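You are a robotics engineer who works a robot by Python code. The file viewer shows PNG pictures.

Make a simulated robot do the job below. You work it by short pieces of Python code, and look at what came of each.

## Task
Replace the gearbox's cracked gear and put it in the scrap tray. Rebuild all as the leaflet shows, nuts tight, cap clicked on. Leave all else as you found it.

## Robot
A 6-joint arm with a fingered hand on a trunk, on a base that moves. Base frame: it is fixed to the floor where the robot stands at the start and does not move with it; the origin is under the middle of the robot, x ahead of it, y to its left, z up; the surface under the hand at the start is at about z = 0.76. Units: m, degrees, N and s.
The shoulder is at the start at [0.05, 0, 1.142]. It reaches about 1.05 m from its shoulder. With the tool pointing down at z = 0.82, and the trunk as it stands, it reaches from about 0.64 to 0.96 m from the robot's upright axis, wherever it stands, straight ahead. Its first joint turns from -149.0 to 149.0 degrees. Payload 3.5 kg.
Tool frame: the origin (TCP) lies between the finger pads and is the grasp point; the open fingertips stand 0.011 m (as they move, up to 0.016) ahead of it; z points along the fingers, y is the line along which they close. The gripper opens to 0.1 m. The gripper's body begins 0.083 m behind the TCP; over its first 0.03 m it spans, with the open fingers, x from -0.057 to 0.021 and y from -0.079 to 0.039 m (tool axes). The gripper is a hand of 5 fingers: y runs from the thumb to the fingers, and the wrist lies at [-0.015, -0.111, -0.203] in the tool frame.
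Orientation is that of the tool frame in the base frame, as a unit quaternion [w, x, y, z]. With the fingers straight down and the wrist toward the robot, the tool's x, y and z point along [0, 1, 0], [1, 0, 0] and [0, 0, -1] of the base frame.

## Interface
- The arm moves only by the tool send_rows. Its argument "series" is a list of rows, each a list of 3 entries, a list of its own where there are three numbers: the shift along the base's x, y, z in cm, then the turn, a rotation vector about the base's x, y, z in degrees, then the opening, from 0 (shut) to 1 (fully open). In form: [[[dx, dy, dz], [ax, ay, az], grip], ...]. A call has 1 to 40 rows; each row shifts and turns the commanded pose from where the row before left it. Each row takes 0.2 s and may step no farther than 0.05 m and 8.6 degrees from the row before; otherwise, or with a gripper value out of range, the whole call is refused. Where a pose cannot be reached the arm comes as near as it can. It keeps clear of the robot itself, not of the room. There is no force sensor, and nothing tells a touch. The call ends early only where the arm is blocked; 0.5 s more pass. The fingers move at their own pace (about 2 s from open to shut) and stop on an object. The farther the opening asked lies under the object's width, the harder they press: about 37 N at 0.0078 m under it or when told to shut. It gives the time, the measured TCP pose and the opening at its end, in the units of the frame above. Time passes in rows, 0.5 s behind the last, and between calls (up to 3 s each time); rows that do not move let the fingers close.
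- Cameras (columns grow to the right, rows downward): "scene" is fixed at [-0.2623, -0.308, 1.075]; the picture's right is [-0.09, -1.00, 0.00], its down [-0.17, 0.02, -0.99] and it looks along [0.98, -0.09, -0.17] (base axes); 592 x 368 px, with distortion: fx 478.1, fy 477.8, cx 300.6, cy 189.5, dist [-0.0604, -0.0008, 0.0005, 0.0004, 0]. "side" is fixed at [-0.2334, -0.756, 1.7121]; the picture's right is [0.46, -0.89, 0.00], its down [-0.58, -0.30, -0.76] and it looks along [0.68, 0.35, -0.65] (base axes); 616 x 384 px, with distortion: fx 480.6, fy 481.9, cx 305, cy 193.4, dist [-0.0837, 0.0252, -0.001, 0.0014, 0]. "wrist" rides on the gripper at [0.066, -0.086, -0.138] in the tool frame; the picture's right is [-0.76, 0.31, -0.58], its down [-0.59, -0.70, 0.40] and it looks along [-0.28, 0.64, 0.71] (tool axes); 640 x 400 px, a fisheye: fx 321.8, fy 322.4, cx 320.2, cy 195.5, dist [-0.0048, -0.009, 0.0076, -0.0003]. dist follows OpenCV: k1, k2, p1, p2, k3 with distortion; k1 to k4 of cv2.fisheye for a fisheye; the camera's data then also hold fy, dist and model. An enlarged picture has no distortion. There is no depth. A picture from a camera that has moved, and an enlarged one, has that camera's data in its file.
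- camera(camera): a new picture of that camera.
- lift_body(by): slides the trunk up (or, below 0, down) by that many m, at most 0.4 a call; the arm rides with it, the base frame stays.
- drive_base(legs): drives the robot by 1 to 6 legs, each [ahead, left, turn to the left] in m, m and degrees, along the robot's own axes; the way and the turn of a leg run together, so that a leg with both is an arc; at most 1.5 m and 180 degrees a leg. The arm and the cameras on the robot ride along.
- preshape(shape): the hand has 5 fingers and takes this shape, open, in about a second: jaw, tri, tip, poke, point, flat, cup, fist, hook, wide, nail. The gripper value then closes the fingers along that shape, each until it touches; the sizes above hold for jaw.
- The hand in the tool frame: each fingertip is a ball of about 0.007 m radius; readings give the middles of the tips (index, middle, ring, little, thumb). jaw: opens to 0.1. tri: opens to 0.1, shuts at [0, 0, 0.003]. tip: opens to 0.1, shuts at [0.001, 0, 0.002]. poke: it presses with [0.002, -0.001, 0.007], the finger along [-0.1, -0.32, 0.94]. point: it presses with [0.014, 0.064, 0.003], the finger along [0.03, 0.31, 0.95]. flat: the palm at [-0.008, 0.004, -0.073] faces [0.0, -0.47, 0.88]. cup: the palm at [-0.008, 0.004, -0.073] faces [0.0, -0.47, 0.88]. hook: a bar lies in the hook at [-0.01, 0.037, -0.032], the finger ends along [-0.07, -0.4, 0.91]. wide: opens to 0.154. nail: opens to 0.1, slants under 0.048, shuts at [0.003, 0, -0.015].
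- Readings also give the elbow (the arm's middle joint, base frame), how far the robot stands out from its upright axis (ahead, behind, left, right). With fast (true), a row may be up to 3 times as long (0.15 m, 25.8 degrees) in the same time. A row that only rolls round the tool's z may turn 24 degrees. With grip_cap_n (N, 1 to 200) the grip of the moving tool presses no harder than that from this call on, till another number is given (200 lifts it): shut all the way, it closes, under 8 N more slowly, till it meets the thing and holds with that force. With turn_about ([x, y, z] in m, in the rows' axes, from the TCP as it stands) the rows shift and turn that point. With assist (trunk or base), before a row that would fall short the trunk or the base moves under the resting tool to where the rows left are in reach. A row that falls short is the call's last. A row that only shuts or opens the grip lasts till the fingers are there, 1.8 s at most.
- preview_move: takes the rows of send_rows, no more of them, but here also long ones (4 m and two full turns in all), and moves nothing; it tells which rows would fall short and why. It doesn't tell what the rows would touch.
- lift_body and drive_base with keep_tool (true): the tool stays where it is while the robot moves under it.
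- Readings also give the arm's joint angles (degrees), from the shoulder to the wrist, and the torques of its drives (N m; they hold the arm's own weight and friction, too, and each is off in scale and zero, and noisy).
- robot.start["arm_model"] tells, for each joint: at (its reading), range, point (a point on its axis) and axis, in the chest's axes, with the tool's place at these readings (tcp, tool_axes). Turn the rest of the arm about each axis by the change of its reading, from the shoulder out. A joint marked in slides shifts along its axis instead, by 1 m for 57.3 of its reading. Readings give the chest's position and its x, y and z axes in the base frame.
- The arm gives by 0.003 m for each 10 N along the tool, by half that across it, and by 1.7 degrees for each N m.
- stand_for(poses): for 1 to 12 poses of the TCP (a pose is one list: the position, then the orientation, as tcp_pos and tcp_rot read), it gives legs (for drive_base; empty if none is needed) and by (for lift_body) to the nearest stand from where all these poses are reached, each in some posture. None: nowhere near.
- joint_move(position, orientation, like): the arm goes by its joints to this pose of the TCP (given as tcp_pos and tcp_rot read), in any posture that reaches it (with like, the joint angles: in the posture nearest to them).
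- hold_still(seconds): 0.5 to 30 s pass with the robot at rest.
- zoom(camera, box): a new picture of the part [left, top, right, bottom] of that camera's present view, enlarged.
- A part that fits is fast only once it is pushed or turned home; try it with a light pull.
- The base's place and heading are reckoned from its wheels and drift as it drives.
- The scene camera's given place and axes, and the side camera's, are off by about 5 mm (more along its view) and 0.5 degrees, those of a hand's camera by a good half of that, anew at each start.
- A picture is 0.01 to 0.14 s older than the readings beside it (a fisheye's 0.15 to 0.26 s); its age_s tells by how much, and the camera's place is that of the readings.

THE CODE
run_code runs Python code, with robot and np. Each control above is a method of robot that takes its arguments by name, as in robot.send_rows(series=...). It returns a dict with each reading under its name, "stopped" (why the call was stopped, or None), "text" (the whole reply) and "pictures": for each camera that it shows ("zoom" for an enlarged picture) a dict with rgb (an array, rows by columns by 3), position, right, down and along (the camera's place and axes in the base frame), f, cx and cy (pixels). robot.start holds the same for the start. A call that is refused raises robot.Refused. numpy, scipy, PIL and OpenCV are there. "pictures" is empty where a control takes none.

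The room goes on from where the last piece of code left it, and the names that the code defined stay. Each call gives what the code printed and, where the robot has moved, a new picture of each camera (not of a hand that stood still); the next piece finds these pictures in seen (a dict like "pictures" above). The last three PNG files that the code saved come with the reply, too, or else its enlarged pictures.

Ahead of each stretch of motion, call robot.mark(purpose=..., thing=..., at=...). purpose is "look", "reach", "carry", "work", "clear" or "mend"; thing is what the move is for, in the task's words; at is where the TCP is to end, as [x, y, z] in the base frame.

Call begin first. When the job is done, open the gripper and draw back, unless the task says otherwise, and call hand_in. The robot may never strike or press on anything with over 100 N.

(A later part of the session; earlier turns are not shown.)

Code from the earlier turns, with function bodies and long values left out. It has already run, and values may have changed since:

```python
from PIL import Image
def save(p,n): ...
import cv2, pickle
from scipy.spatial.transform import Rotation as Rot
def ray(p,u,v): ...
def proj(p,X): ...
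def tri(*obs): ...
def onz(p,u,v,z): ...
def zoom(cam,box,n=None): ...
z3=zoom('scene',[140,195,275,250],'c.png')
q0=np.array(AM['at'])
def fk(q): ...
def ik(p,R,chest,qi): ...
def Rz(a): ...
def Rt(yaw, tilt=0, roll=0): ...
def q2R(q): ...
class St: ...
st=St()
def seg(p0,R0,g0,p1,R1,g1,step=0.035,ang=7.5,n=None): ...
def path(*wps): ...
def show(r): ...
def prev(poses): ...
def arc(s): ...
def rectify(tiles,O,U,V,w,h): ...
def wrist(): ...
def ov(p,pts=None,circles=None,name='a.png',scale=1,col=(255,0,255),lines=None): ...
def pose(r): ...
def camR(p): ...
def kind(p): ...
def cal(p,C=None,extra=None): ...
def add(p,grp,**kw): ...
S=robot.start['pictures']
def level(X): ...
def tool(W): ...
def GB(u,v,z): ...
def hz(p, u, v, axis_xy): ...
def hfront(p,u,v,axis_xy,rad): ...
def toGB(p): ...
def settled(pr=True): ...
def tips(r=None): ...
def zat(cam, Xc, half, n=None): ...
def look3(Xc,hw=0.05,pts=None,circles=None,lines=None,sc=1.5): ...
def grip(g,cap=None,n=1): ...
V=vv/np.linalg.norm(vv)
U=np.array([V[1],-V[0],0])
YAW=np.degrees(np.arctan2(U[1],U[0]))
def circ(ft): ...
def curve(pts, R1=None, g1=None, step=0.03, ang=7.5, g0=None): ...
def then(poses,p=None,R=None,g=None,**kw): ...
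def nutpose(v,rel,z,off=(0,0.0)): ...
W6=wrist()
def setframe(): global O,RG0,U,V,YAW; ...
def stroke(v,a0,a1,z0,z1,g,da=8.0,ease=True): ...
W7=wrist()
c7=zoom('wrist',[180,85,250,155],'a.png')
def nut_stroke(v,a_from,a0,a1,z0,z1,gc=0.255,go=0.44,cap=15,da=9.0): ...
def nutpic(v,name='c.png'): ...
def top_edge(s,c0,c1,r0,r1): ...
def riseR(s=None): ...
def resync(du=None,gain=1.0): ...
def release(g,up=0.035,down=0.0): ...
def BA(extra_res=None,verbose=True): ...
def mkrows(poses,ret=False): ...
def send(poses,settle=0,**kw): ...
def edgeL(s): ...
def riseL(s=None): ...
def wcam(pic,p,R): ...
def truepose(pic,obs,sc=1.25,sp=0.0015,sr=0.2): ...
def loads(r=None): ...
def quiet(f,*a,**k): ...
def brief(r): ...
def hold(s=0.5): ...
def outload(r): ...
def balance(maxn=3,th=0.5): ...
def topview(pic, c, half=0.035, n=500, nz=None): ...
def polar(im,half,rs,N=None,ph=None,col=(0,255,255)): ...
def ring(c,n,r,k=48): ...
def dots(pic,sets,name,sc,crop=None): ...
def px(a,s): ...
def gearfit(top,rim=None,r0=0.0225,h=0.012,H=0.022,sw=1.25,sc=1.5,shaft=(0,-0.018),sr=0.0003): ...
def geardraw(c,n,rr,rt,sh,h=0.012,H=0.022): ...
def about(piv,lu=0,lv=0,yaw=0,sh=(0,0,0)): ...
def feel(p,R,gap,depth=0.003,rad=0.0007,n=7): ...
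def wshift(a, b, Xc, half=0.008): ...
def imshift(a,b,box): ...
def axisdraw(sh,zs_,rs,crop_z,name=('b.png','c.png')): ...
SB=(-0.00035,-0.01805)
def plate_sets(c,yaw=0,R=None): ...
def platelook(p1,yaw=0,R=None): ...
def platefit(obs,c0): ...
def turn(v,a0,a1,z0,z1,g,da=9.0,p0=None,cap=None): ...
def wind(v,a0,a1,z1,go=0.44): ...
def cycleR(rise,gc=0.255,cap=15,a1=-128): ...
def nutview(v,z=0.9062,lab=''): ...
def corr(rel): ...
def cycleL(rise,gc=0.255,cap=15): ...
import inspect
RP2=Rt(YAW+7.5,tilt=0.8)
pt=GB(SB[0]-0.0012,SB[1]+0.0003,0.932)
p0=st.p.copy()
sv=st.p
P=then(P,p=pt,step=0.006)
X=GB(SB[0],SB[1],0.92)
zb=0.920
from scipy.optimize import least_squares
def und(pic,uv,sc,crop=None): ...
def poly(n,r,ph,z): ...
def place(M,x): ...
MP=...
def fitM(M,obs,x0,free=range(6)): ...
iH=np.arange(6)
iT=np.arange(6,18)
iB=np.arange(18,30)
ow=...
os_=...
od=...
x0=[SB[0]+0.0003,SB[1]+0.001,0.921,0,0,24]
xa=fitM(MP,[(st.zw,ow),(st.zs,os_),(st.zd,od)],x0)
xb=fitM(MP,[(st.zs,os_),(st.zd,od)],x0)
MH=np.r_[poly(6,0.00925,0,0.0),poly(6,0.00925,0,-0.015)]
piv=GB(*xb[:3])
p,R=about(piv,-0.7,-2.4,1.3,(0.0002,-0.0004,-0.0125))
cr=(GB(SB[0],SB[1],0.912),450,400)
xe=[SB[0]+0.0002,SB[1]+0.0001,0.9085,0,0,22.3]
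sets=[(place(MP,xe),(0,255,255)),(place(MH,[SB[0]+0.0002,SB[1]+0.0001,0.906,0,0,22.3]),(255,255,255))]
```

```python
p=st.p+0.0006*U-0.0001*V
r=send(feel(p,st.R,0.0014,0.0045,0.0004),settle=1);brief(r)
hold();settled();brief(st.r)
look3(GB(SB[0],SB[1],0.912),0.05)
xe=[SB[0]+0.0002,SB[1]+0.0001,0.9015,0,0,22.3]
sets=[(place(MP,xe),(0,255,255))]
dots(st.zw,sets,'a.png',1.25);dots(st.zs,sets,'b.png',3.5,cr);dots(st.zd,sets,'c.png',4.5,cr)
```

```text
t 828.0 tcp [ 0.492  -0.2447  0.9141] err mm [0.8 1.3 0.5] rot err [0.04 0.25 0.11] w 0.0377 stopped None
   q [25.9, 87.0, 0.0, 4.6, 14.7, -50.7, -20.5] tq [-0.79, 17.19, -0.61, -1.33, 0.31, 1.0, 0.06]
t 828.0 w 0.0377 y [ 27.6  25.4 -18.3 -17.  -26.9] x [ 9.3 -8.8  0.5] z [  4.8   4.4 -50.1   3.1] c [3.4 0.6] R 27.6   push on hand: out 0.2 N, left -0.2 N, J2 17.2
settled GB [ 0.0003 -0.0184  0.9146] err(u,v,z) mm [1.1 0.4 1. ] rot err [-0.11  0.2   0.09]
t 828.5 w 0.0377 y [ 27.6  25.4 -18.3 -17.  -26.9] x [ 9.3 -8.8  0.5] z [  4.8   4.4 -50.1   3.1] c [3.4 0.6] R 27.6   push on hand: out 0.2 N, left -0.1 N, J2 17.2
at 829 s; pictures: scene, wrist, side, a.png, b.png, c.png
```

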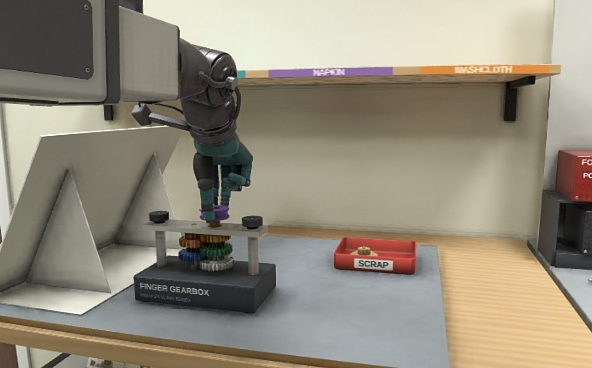

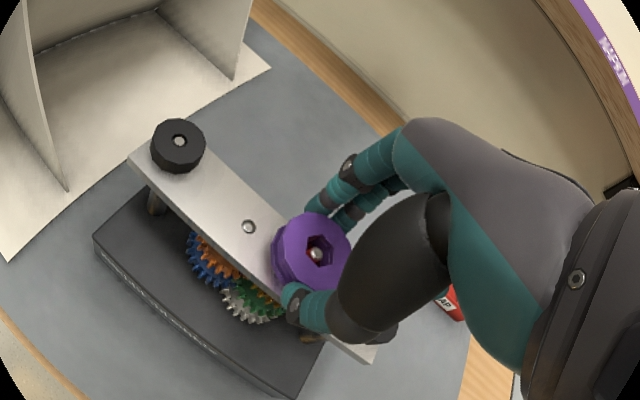

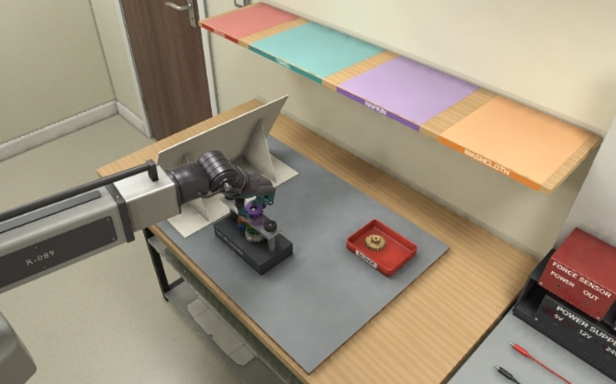

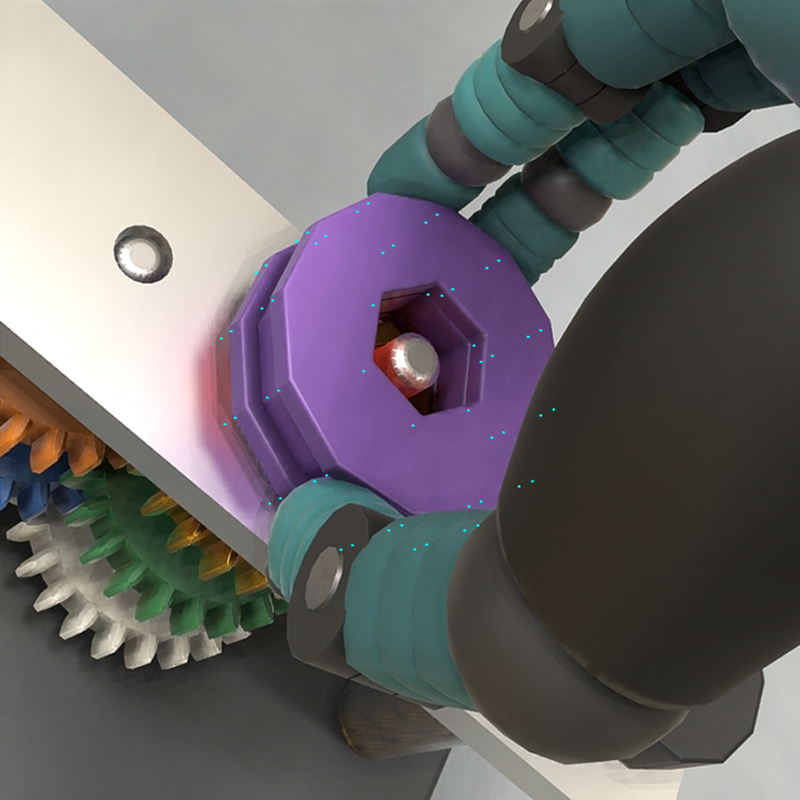

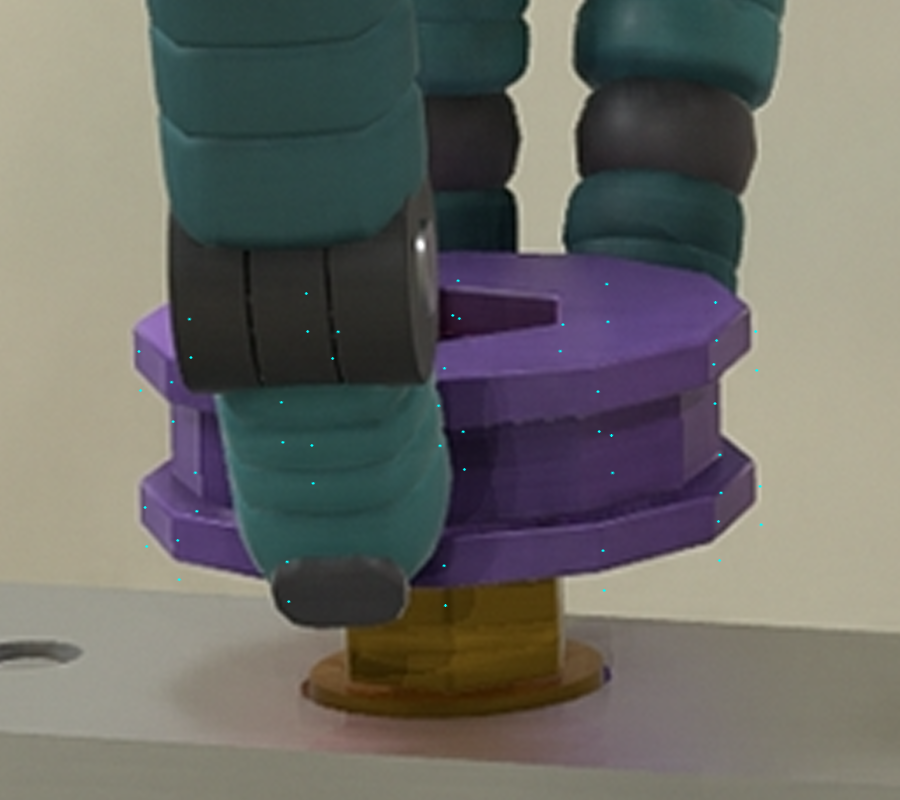

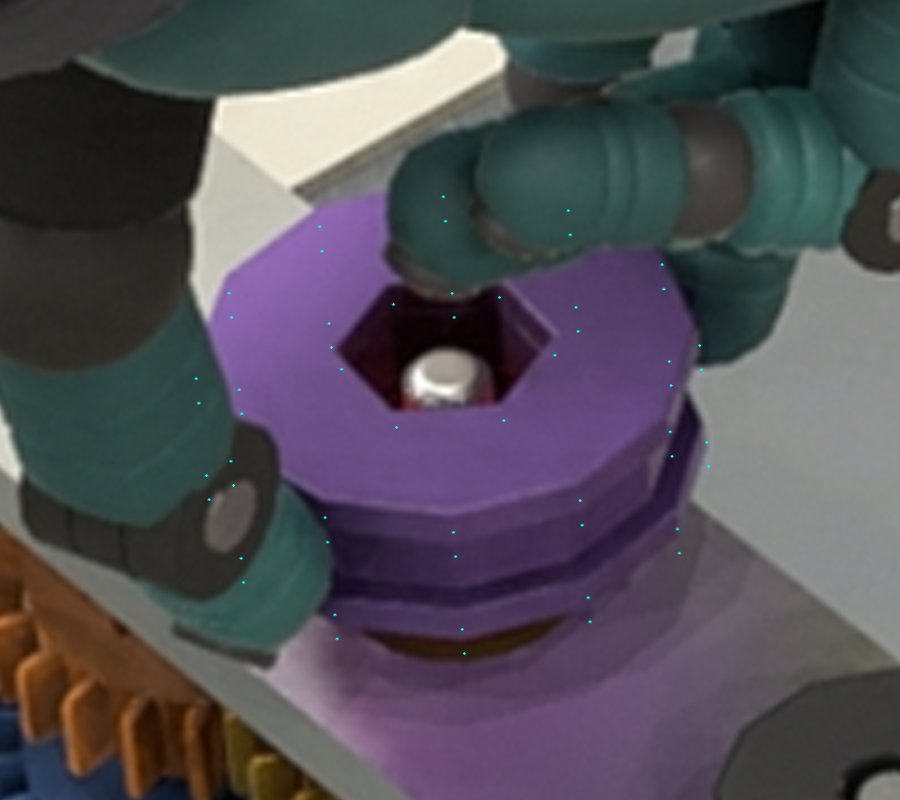

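```python
print(toGB(st.p))
r=send(seg(st.p,st.R,st.g,st.p-[0,0,0.0115],st.R,st.g,n=5),settle=1);brief(r)
hold();settled();brief(st.r)
look3(GB(SB[0],SB[1],0.905),0.05)
cr=(GB(SB[0],SB[1],0.905),450,400)
xe=[SB[0]+0.0002,SB[1]+0.0001,0.891,0,0,22.3]
sets=[(place(MP,xe),(0,255,255))]
dots(st.zw,sets,'a.png',1.25);dots(st.zs,sets,'b.png',3.5,cr);dots(st.zd,sets,'c.png',4.5,cr)
```

```text
[-0.0008 -0.0188  0.9136]
t 830.2 tcp [ 0.4917 -0.2453  0.9021] err mm [ 0.5  0.7 -0. ] rot err [0.04 0.25 0.11] w 0.036 stopped None
   q [26.0, 85.8, 0.0, 4.5, 15.0, -49.5, -20.9] tq [-0.77, 15.75, -0.6, -1.73, 0.28, 0.83, 0.01]
t 830.2 w 0.036 y [ 26.3  23.8 -17.8 -16.9 -24. ] x [ 8.6 -9.2 -0.6] z [  4.    2.9 -51.    3. ] c [3.  1.3] R 25.6   push on hand: out 0.1 N, left -0.2 N, J2 15.8
settled GB [-0.0003 -0.0188  0.9017] err(u,v,z) mm [ 0.5 -0.  -0.4] rot err [-0.14  0.11  0.1 ]
t 830.7 w 0.0348 y [ 26.3  22.8 -17.9 -17.1 -24.5] x [ 8.6 -9.1  0.2] z [  4.    3.9 -49.1   1.4] c [4.4 0.9] R 25.7   push on hand: out 0.9 N, left -0.3 N, J2 16.2
at 831 s; pictures: scene, wrist, side, a.png, b.png, c.png
```

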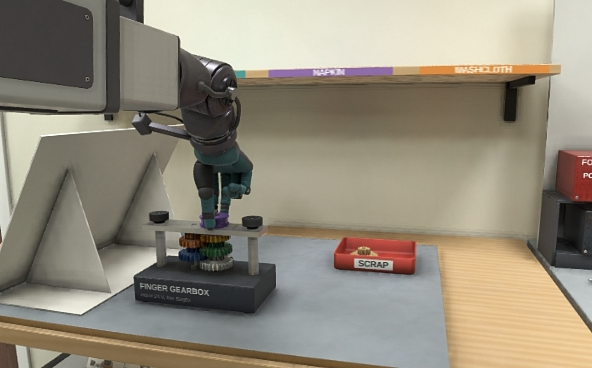

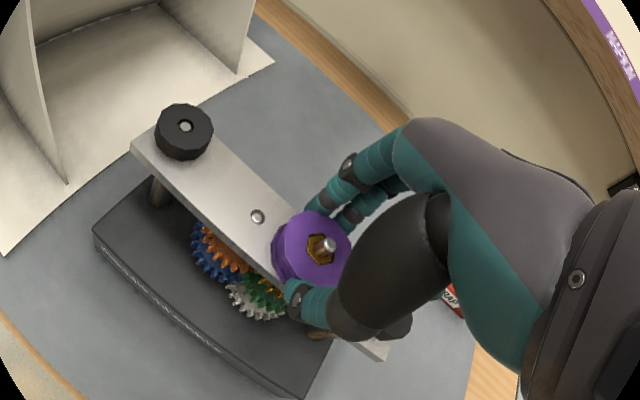

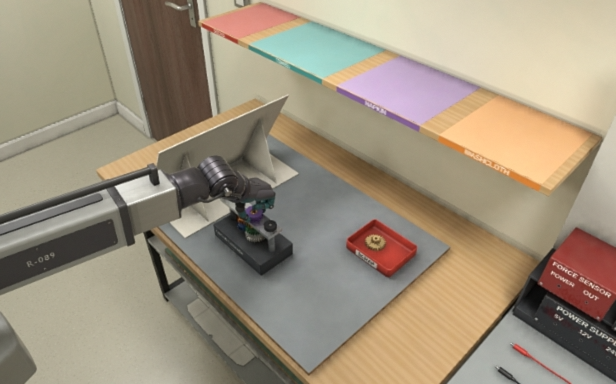

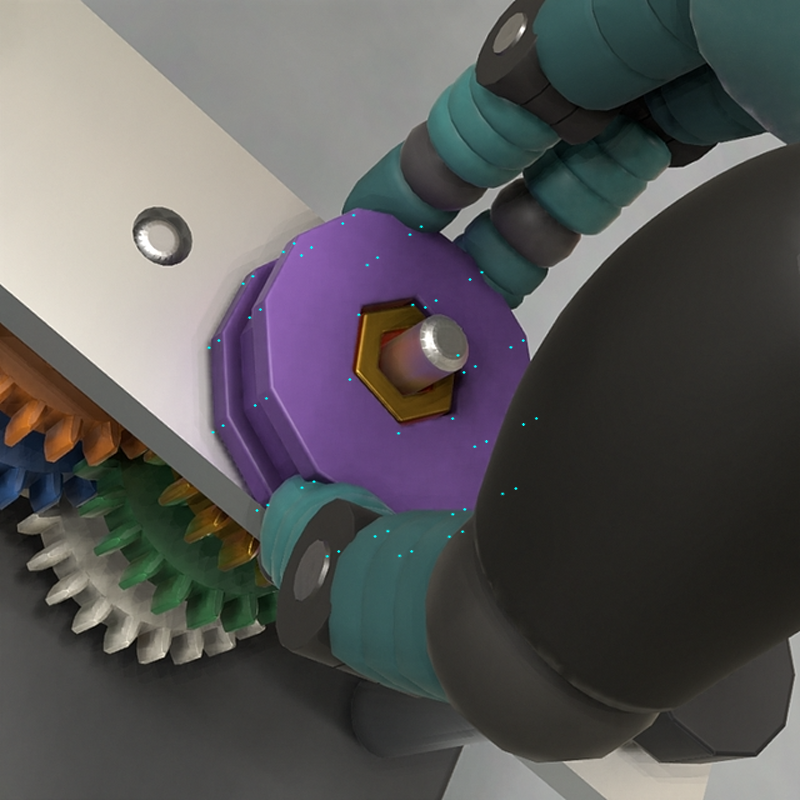

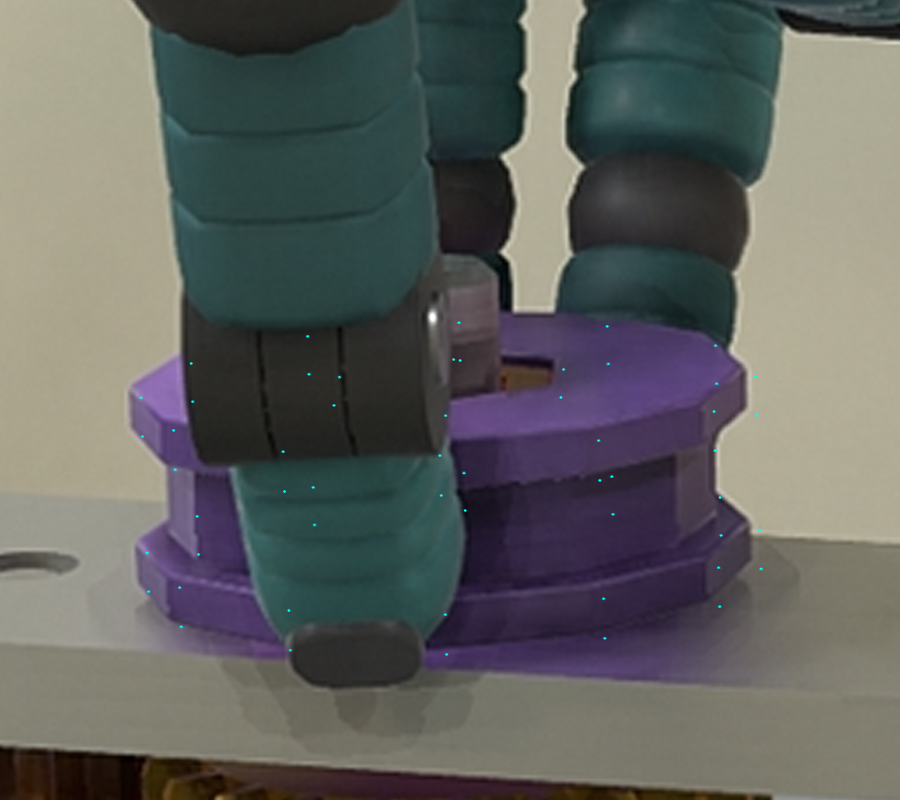

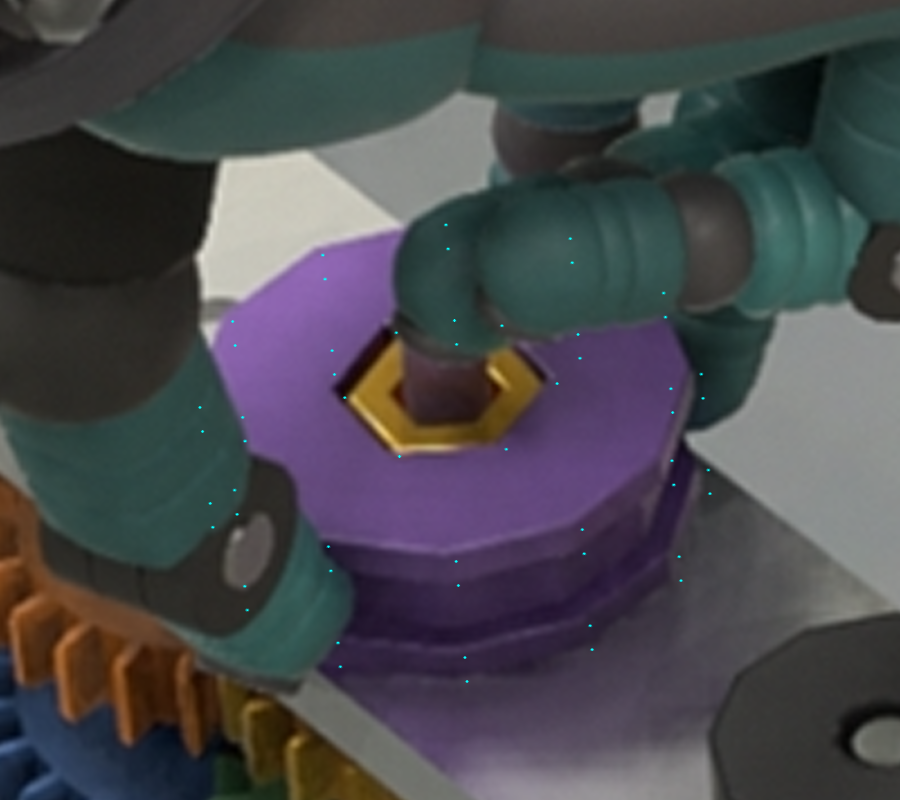

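```python
import json
print(json.dumps(robot.start['arm_model'],default=lambda x:np.array(x).tolist()))
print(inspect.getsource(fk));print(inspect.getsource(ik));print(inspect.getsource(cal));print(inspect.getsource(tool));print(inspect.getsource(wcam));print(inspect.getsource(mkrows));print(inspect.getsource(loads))
print(robot.start['text'][:1500])
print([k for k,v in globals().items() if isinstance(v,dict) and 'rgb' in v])
```

```text
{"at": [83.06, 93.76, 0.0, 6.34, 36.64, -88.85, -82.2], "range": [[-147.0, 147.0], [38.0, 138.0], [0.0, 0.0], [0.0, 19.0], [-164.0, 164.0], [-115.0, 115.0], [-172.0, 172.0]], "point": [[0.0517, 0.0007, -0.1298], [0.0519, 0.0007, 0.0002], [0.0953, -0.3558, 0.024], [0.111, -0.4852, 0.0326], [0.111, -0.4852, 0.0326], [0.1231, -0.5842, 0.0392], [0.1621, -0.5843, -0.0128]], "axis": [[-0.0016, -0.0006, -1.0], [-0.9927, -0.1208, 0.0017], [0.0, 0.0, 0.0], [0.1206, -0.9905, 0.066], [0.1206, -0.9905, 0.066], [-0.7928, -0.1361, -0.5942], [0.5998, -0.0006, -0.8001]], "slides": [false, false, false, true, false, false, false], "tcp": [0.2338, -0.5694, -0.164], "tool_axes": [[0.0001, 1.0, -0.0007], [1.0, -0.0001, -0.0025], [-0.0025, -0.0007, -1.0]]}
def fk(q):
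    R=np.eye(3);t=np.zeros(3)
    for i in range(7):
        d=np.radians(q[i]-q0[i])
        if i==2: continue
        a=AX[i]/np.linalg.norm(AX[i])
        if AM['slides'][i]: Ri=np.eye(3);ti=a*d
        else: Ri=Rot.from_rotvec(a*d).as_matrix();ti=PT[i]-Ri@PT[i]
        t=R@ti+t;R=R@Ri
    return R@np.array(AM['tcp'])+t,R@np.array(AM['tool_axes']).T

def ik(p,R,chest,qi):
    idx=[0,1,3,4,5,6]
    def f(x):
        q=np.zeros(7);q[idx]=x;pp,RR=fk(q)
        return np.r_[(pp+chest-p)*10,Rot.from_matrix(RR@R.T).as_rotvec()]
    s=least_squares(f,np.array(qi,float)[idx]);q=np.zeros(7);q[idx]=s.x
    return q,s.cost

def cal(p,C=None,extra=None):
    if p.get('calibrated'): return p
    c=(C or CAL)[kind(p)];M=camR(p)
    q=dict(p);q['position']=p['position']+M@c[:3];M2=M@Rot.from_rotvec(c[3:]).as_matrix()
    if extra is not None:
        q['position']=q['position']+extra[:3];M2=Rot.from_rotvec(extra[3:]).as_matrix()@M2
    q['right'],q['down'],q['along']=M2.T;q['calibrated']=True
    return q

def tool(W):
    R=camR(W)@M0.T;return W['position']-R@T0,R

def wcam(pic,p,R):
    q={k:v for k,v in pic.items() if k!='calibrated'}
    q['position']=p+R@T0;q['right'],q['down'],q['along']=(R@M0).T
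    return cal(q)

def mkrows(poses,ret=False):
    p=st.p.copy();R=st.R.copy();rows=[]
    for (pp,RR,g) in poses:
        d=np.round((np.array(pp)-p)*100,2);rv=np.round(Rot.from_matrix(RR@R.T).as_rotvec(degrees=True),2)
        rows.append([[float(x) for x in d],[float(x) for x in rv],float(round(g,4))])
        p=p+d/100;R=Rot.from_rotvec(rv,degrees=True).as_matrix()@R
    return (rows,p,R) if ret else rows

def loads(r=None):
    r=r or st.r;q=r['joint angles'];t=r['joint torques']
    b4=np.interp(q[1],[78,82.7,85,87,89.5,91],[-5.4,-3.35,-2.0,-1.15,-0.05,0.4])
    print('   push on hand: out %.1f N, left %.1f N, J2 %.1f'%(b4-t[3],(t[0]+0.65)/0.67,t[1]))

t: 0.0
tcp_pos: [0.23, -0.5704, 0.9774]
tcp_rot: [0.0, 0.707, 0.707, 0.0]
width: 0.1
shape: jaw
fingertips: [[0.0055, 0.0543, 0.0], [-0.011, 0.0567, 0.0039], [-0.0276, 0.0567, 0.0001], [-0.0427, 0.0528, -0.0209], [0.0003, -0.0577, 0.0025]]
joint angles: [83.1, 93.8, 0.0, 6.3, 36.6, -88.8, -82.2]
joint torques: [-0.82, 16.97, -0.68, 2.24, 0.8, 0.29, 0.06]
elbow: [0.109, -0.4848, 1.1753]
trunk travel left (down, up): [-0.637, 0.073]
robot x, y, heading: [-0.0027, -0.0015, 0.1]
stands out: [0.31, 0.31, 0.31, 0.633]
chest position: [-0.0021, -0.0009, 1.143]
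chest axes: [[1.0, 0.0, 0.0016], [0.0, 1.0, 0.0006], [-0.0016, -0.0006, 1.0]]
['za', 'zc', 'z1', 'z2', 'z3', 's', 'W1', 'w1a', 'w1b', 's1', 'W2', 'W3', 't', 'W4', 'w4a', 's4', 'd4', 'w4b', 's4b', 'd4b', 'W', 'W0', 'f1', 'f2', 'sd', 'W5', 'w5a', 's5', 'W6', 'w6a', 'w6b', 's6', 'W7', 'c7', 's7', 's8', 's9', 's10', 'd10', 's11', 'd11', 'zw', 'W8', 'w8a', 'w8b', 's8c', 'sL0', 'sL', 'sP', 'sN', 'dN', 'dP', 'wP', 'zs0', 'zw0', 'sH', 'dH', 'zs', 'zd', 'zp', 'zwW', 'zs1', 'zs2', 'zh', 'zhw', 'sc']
at 831 s; pictures: none, as the robot has not moved
```

```python
CAP0=np.array([0.102,0.461,0.011]);CAPS=GB(SB[0],SB[1],0.914)
pics={k:v for k,v in globals().items() if isinstance(v,dict) and 'rgb' in v}
tiles=[];tiles2=[]
for k,p in pics.items():
    try:
        q=cal(p)
    except Exception as e:
        print(k,e);continue
    H,Wd=p['rgb'].shape[:2]
    for X,T_,hw in ((CAP0,tiles,0.06),(CAPS,tiles2,0.025)):
        if (X-q['position'])@q['along']<0.03: continue
        u,v=proj(q,X)[0];h=hw*q['f']/np.linalg.norm(X-q['position'])
        if 0<u<Wd and 0<v<H:
            im=cv2.getRectSubPix(p['rgb'],(int(2*h)+1,int(2*h)+1),(float(u),float(v)))
            red=((im[...,0]>90)&(im[...,0]>2.0*im[...,1])&(im[...,0]>2*im[...,2])).mean()
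            if T_ is tiles or red>0.03:
                im=cv2.resize(im,(320,320),interpolation=cv2.INTER_CUBIC);cv2.putText(im,k+' %d'%h,(5,20),0,0.6,(255,255,0),2);T_.append((h,im))
for T_,n in ((tiles,'a.png'),(tiles2,'b.png')):
    T_=[t[1] for t in sorted(T_,key=lambda t:-t[0])][:8]
    if T_:
        T_+=[np.zeros((320,320,3),np.uint8)]*(8-len(T_))
        Image.fromarray(np.vstack([np.hstack(T_[:4]),np.hstack(T_[4:])])).save(n)
```

```text
at 831 s; pictures: a.png, b.png
```

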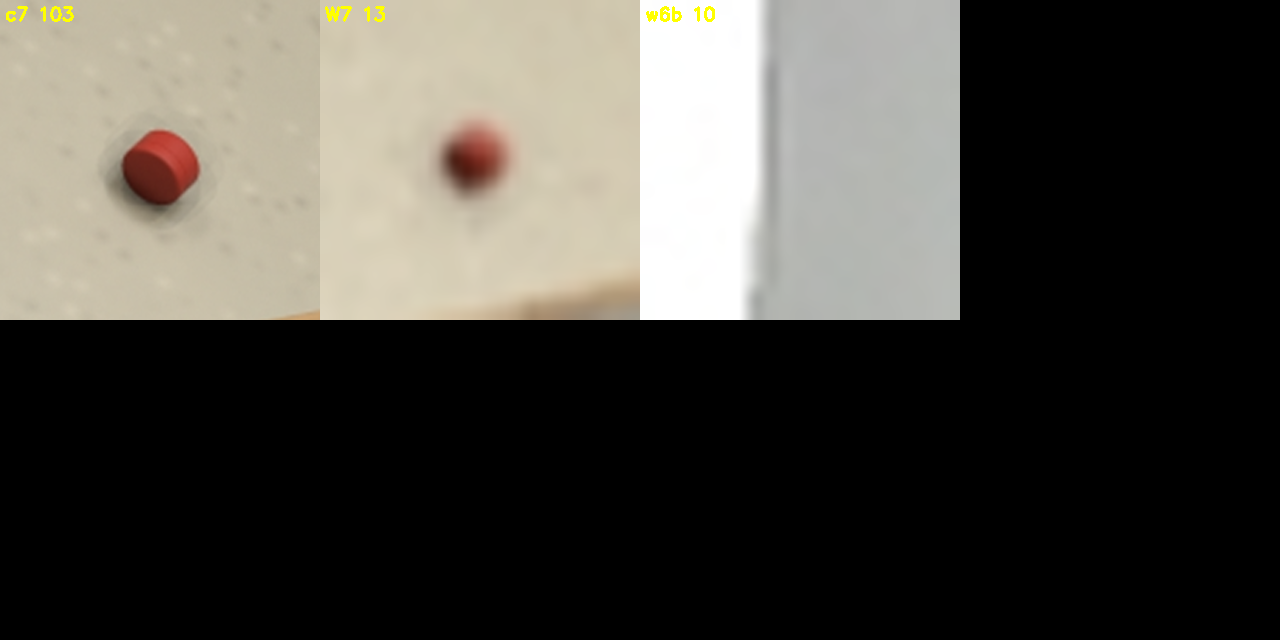

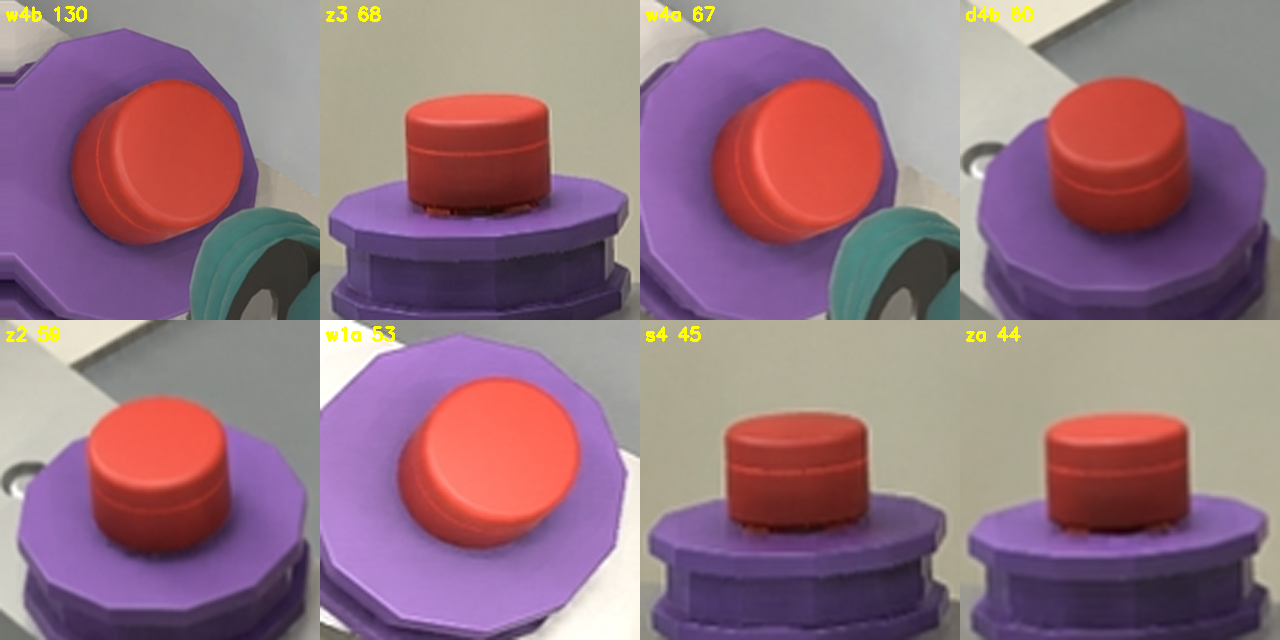

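```python
c7c=cal(c7)
def redmask(rgb):
    x=rgb.astype(float);return (x[...,0]>45)&(x[...,0]>1.7*x[...,1])&(x[...,0]>1.7*x[...,2])
def capring(c,a,s,r=0.011,k=60):
    e=np.cross(a,[0.3,0.2,0.93]);e/=np.linalg.norm(e);f=np.cross(a,e);t=np.linspace(0,2*np.pi,k,endpoint=False)
    return c+s*a+r*(np.cos(t)[:,None]*e+np.sin(t)[:,None]*f)
def contour(pic,X,rad=0.03):
    m=redmask(pic['rgb']).astype(np.uint8);cs,_=cv2.findContours(m,cv2.RETR_EXTERNAL,cv2.CHAIN_APPROX_NONE)
    uv=proj(pic,X)[0];h=rad*pic['f']/np.linalg.norm(X-pic['position'])
    cs=[c[:,0].astype(float) for c in cs if len(c)>20 and np.linalg.norm(c[:,0].mean(0)-uv)<h]
    return max(cs,key=len)
def sil(pic,c,a,pts,r=0.011,h=0.00725):
    Pm=proj(pic,np.r_[capring(c,a,-h,r),capring(c,a,h,r)]).astype(np.float32);hull=cv2.convexHull(Pm)
    return np.array([cv2.pointPolygonTest(hull,(float(x),float(y)),True) for x,y in pts])-0.5
pts=contour(c7c,CAP0)
for a0 in (60,90,120,150):
    f=lambda x:sil(c7c,np.array([x[0],x[1],0.011]),np.array([np.cos(x[2]),np.sin(x[2]),0]),pts,x[3],x[4])
    s=least_squares(f,[0.102,0.461,np.radians(a0),0.011,0.00725],x_scale=[.001,.001,.1,.001,.001],diff_step=None,jac='3-point',method='trf',max_nfev=1)
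    from scipy.optimize import minimize
    s=minimize(lambda y:(f(y*[.001,.001,.1,.001,.001])**2).mean(),np.array([102,461,np.radians(a0)*10,11,7.25]),method='Powell')
    print(s.x.round(2),np.degrees(s.x[2]/10),s.fun)
x=s.x*[.001,.001,.1,.001,.001];c=np.array([x[0],x[1],0.011]);a=np.array([np.cos(x[2]),np.sin(x[2]),0])
dots(c7c,[(capring(c,a,-0.00725,k=24),(0,255,255)),(capring(c,a,0.00725,k=24),(255,255,0))],'a.png',8,(c,300,300))
Image.fromarray(cv2.resize(W7['rgb'],None,fx=2,fy=2,interpolation=cv2.INTER_CUBIC)).save('b.png')
print(c7c['position'])
```

```text
[104.32 458.84  17.36  10.47   6.88] 99.49194536401745 0.1711014686654041
[104.32 458.84  17.37  10.47   6.88] 99.5057975273828 0.17110015980251778
[104.32 458.84  17.37  10.47   6.88] 99.50459235482465 0.1711042013785416
[104.36 458.85  30.43  11.4    7.44] 174.3612835282195 1.4740837036780856
[ 0.4216 -0.4058  1.0443]
at 831 s; pictures: a.png, b.png
```

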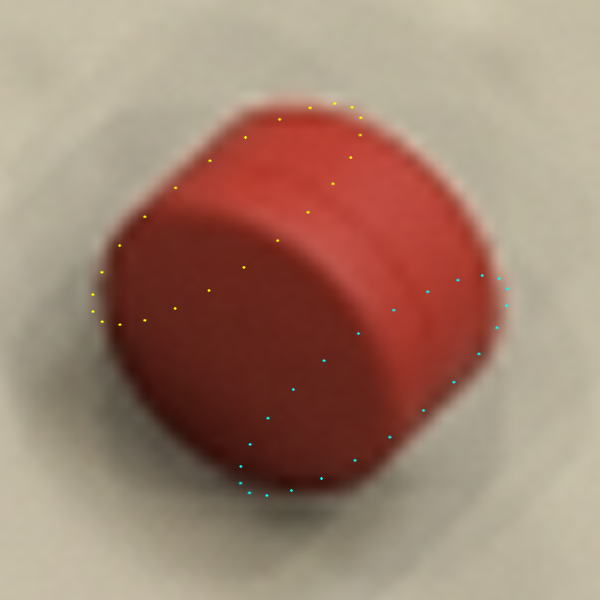

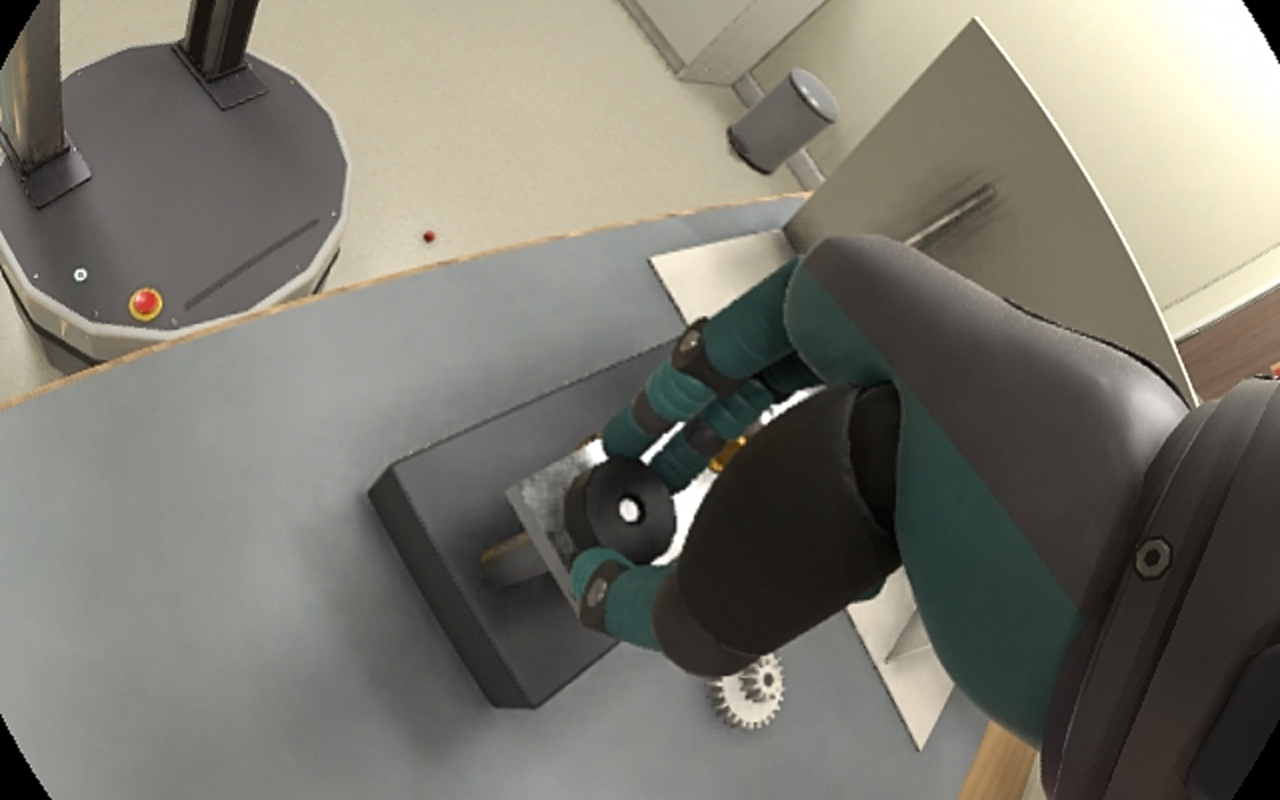

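```python
def Rl(yaw,lean,tilt=0): return Rt(yaw,tilt=tilt)@Rot.from_euler('y',-lean,degrees=True).as_matrix()
def R2q(R):
    x,y,z,w=Rot.from_matrix(R).as_quat();return [float(w),float(x),float(y),float(z)]
def pose(p,R): return [float(v) for v in p]+R2q(R)
CAP0=np.array([0.1035,0.460,0.011])
def sf(L):
    try: r=robot.stand_for(poses=[pose(*x) for x in L]);print('   ',r['text'])
    except robot.Refused as e: print('refused',e)
for yaw,l0,l1 in ((9.5,-30,45),(9.5,-20,45),(9.5,0,45),(189.5,45,-30),(189.5,45,0)):
    print(yaw,l0,l1)
    sf([(CAP0+[0,0,0.003],Rl(yaw,l)) for l in (l0,0,l1)])
    for l in (l0,0,l1):
        for hz in (0.55,0.68):
            q,c=ik(CAP0,Rl(yaw,l),np.array([-0.178,0,hz]),[-60,50,0,5,0,-30,0] if yaw<90 else [-50,50,0,8,0,-90,170])
            print('      ',l,hz,q.round(0),round(c,5))
print([ (k,np.round(v,3)) for k,v in (('rim',onz(cal(W7),174,85,0.25)),('rim',onz(cal(W7),174,85,0.3)),('rim',onz(cal(W7),174,85,0.35)),('rim',onz(cal(W7),95,164,0.25)),('rim',onz(cal(W7),95,164,0.3)),('rim',onz(cal(W7),95,164,0.35)))])
```

```text
9.5 -30 45
    legs: [[-0.225, 0.15, 0.0]]
by: -0.6
       -30 0.55 [-67.  44.   0.   2.  90.  17. -30.] 0.0
       -30 0.68 [-67.  35.   0.   8.  65.  19.  -3.] 0.0
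       0 0.55 [-74.  53.   0.   4. -49. -46.  97.] 0.0
       0 0.68 [-74.  44.   0.   9. -56. -41. 108.] 0.0
       45 0.55 [-80.  56.   0.  12. -49. -88.  71.] 0.0
       45 0.68 [-80.  48.   0.  17. -50. -83.  78.] 0.0
9.5 -20 45
    legs: [[-0.15, 0.075, 0.0]]
by: -0.6
       -20 0.55 [-69.  47.   0.   2. -64. -25. 121.] 0.0
       -20 0.68 [-69.  38.   0.   8.  96.  23. -38.] 0.0
       0 0.55 [-74.  53.   0.   4. -49. -46.  97.] 0.0
       0 0.68 [-74.  44.   0.   9. -56. -41. 108.] 0.0
       45 0.55 [-80.  56.   0.  12. -49. -88.  71.] 0.0
       45 0.68 [-80.  48.   0.  17. -50. -83.  78.] 0.0
9.5 0 45
    legs: [[-0.075, 0.075, 0.0]]
by: -0.6
       0 0.55 [-74.  53.   0.   4. -49. -46.  97.] 0.0
       0 0.68 [-74.  44.   0.   9. -56. -41. 108.] 0.0
       0 0.55 [-74.  53.   0.   4. -49. -46.  97.] 0.0
       0 0.68 [-74.  44.   0.   9. -56. -41. 108.] 0.0
       45 0.55 [-80.  56.   0.  12. -49. -88.  71.] 0.0
       45 0.68 [-80.  48.   0.  17. -50. -83.  78.] 0.0
189.5 45 -30
    legs: [[-0.075, 0.225, 0.0]]
by: -0.6
       45 0.55 [-44.  53.   0.   9.  55. -78. 173.] 0.0
       45 0.68 [-44.  44.   0.  14.  57. -74. 166.] 0.0
       0 0.55 [-56.  61.   0.  12.  26. -88. 219.] 0.0
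       0 0.68 [-56.  52.   0.  16.  26. -81. 215.] 0.0
       -30 0.55 [ -61.   61.    0.   16.   14. -105.  241.] 0.0
       -30 0.68 [-61.  53.   0.  21.  13. -98. 239.] 0.0
189.5 45 0
    legs: [[0.0, 0.075, 0.0]]
by: -0.6
       45 0.55 [-44.  53.   0.   9.  55. -78. 173.] 0.0
       45 0.68 [-44.  44.   0.  14.  57. -74. 166.] 0.0
       0 0.55 [-56.  61.   0.  12.  26. -88. 219.] 0.0
       0 0.68 [-56.  52.   0.  16.  26. -81. 215.] 0.0
       0 0.55 [-56.  61.   0.  12.  26. -88. 219.] 0.0
       0 0.68 [-56.  52.   0.  16.  26. -81. 215.] 0.0
[('rim', array([-0.003,  0.232,  0.25 ])), ('rim', array([0.024, 0.192, 0.3  ])), ('rim', array([0.051, 0.152, 0.35 ])), ('rim', array([ 0.079, -0.143,  0.25 ])), ('rim', array([ 0.1 , -0.16,  0.3 ])), ('rim', array([ 0.122, -0.176,  0.35 ]))]
at 831 s; pictures: scene, wrist, side
```

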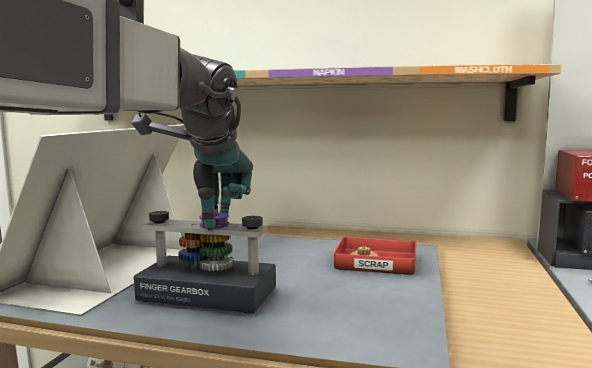

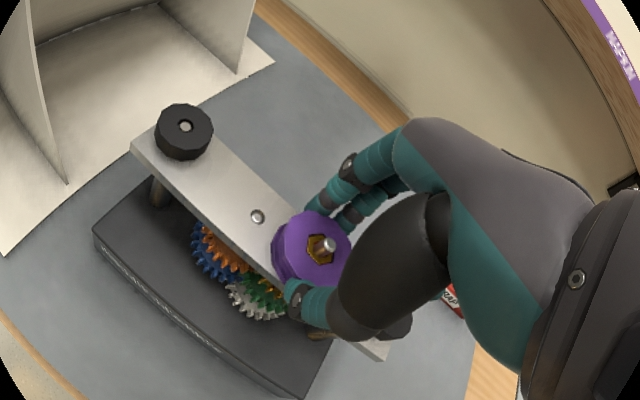

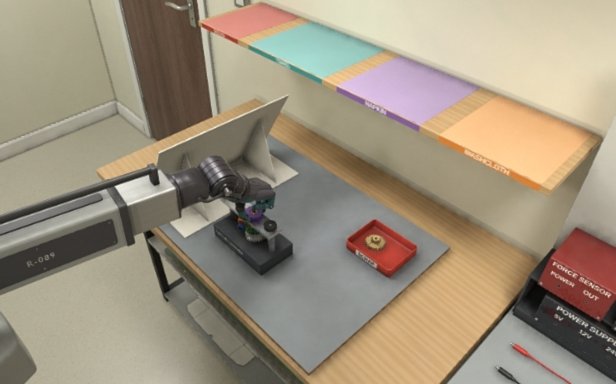

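```python
def floormap(pic,x0=-1.6,x1=0.8,y0=-1.0,y1=1.4,n=600):
    xs=np.linspace(x1,x0,n);ys=np.linspace(y1,y0,n);xx,yy=np.meshgrid(xs,ys,indexing='ij')
    Xw=np.c_[xx.ravel(),yy.ravel(),np.zeros(n*n)];m=proj(pic,Xw).astype(np.float32)
    d=(Xw-pic['position']);ok=(d@pic['along'])/np.linalg.norm(d,axis=1)>0.4;m[~ok]=-10
    m=m.reshape(n,n,2);im=cv2.remap(pic['rgb'],m[...,0],m[...,1],cv2.INTER_LINEAR)
    f=lambda x,y:(int((y1-y)/(y1-y0)*n),int((x1-x)/(x1-x0)*n))
    for c,col in (((-0.179,0),(255,255,0)),((-0.53,0.15),(0,255,255))): cv2.circle(im,f(*c),int(0.31/(x1-x0)*n),col,1)
    cv2.circle(im,f(0.1035,0.46),8,(255,0,0),1)
    return im
Image.fromarray(np.hstack([floormap(cal(W7)),floormap(cal(S['side']))])).save('a.png')
for k in ['W1','W2','W3','W4','W5','W6','W8','W0']:
    print(k,globals()[k]['position'].round(2),np.round(globals()[k]['along'],2))
```

```text
W1 [ 0.38 -0.17  1.24] [ 0.44 -0.55 -0.71]
W2 [0.45 0.33 1.24] [ 0.13 -0.69 -0.71]
W3 [0.47 0.18 1.24] [ 0.17 -0.68 -0.71]
W4 [ 0.43 -0.15  1.11] [ 0.51 -0.49 -0.71]
W5 [ 0.43 -0.15  1.07] [ 0.51 -0.49 -0.71]
W6 [ 0.58 -0.28  1.06] [-0.63 -0.31 -0.71]
W8 [ 0.46 -0.07  1.06] [ 0.56 -0.43 -0.71]
W0 [ 0.14 -0.5   1.12] [ 0.64 -0.28 -0.71]
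at 831 s; pictures: a.png
```

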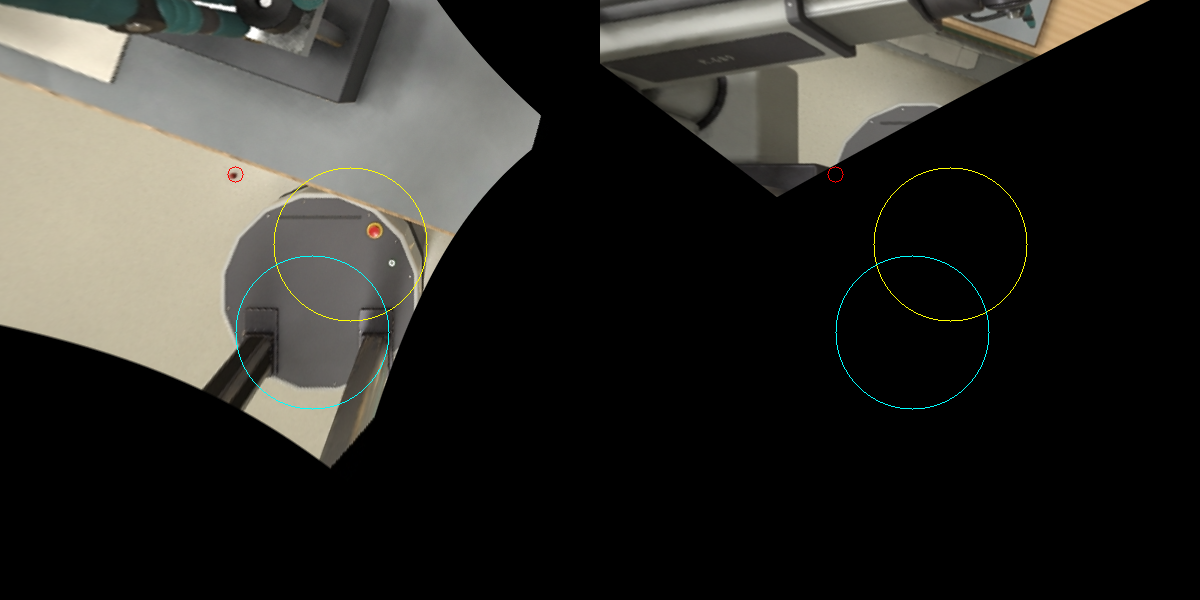

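```python
Image.fromarray(np.hstack([floormap(cal(W6)),cv2.resize(W6['rgb'],(960,600))])).save('a.png')
def clear_base(q,chest):
    # lowest gap between the forearm's axis and the base's top rim (z 0.29, r 0.31)
    a=np.radians(-(q[0]-q0[0])-83.06);d=np.array([np.cos(a)*np.sin(np.radians(q[1])),np.sin(a)*np.sin(np.radians(q[1])),-np.cos(np.radians(q[1]))])
    L=0.49+np.radians(q[3]-6.34)+0.1;pts=chest+[0.052,0,0]+np.linspace(0,L,80)[:,None]*d
    rr=np.linalg.norm(pts[:,:2]-chest[:2],axis=1)
    return np.sqrt(np.maximum(rr-0.31,0)**2+np.maximum(pts[:,2]-0.29,0)**2).min()
for b in ((-0.40,0.15),(-0.48,0.15),(-0.48,0.22),(-0.55,0.2)):
    print(b)
    for hz in (0.54,0.6):
        qi=[-30,50,0,8,0,-30,0];out=[]
        for l in (0,-15,-32,-15,0,20,48):
            ch_=np.array([b[0],b[1],hz]);q,c=ik(CAP0,Rl(9.5,l),ch_,qi);qi=q
            if l in(-32,0,48): out.append('%d:%s %.3f'%(l,q[[0,1,3,4,5,6]].round(0).astype(int).tolist(),clear_base(q,ch_)))
        print('  ',hz,' | '.join(out[1:]))
```

```text
(-0.4, 0.15)
   0.54 -32:[-25, 48, 4, 82, -14, -49] 0.009 | 0:[-39, 54, 4, -42, -26, 63] 0.042 | 48:[-53, 55, 10, -64, -71, 59] 0.043
   0.6 -32:[-25, 43, 6, -80, 14, 113] 0.022 | 0:[-39, 49, 6, -49, -23, 71] 0.058 | 48:[-53, 50, 12, -65, -69, 63] 0.063
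(-0.48, 0.15)
   0.54 -32:[-21, 52, 7, 67, -18, -36] 0.040 | 0:[-33, 57, 7, -33, -26, 49] 0.067 | 48:[-47, 57, 13, -65, -67, 54] 0.061
   0.6 -32:[-21, 48, 9, 80, -17, -49] 0.057 | 0:[-33, 53, 9, -39, -23, 56] 0.086 | 48:[-47, 53, 15, -67, -66, 58] 0.084
(-0.48, 0.22)
   0.54 -32:[-13, 51, 6, 71, -24, -46] 0.033 | 0:[-26, 55, 5, -27, -22, 39] 0.057 | 48:[-42, 55, 10, -68, -62, 55] 0.048
   0.6 -32:[-13, 47, 8, 80, -23, -56] 0.050 | 0:[-26, 51, 7, -34, -18, 46] 0.074 | 48:[-42, 51, 12, -70, -61, 59] 0.068
(-0.55, 0.2)
   0.54 -32:[-13, 55, 9, 63, -25, -36] 0.058 | 0:[-25, 59, 9, -22, -25, 32] 0.080 | 48:[-39, 58, 13, -68, -61, 50] 0.068
   0.6 -32:[-13, 51, 11, 71, -24, -46] 0.079 | 0:[-25, 55, 11, -26, -21, 37] 0.102 | 48:[-39, 54, 15, -70, -60, 55] 0.092
at 831 s; pictures: a.png
```

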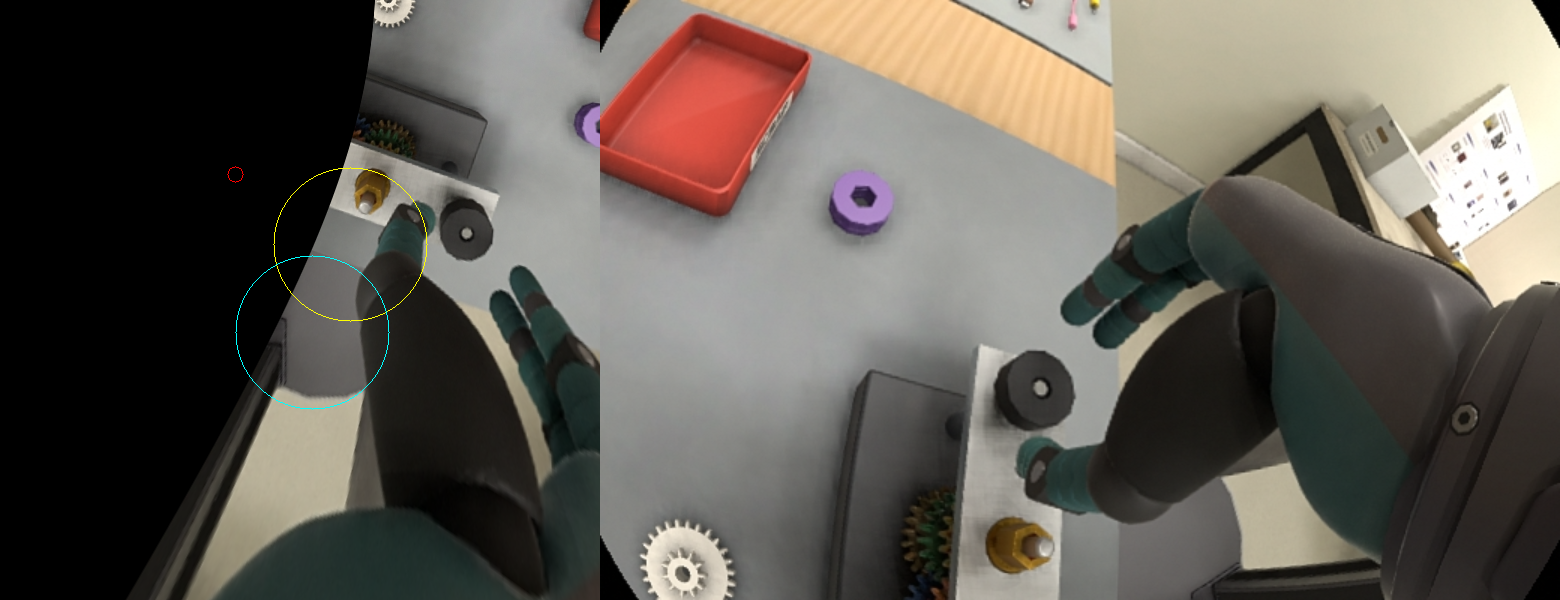

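```python
pt=GB(-0.012,-0.018,0.975)
robot.mark(purpose='clear',thing='pulley',at=list(map(float,pt)))
P=[(st.p,st.R,0.58)]+seg(st.p,st.R,0.58,st.p+[0,0,0.03],st.R,0.58,step=0.015)
P=then(P,p=pt,R=Rt(YAW+12),step=0.022)
send(P)
cr=(GB(SB[0],SB[1],0.905),450,400)
look3(cr[0],0.05)
sets=[(place(MP,xe),(0,255,255))]
dots(st.zs,sets,'b.png',3.5,cr);dots(st.zd,sets,'c.png',4.5,cr)
z3c=cal(z3);im=cv2.resize(z3['rgb'],None,fx=1,fy=1)
sc0=3.5*st.zs['f']/z3['f'];dots(z3c,sets,'a.png',sc0,cr)
```

```text
t 833.0 tcp [ 0.4812 -0.2381  0.9753] err mm [0.3 3.4 0.3] rot err [-0.24 -0.07 -0.27] w 0.0602 stopped None
   q [25.5, 93.7, 0.0, 4.2, 12.6, -58.5, -21.4] tq [-0.42, 16.18, -0.67, 2.19, 0.34, 0.92, 0.06]
at 833 s; pictures: scene, wrist, side, b.png, c.png, a.png
```

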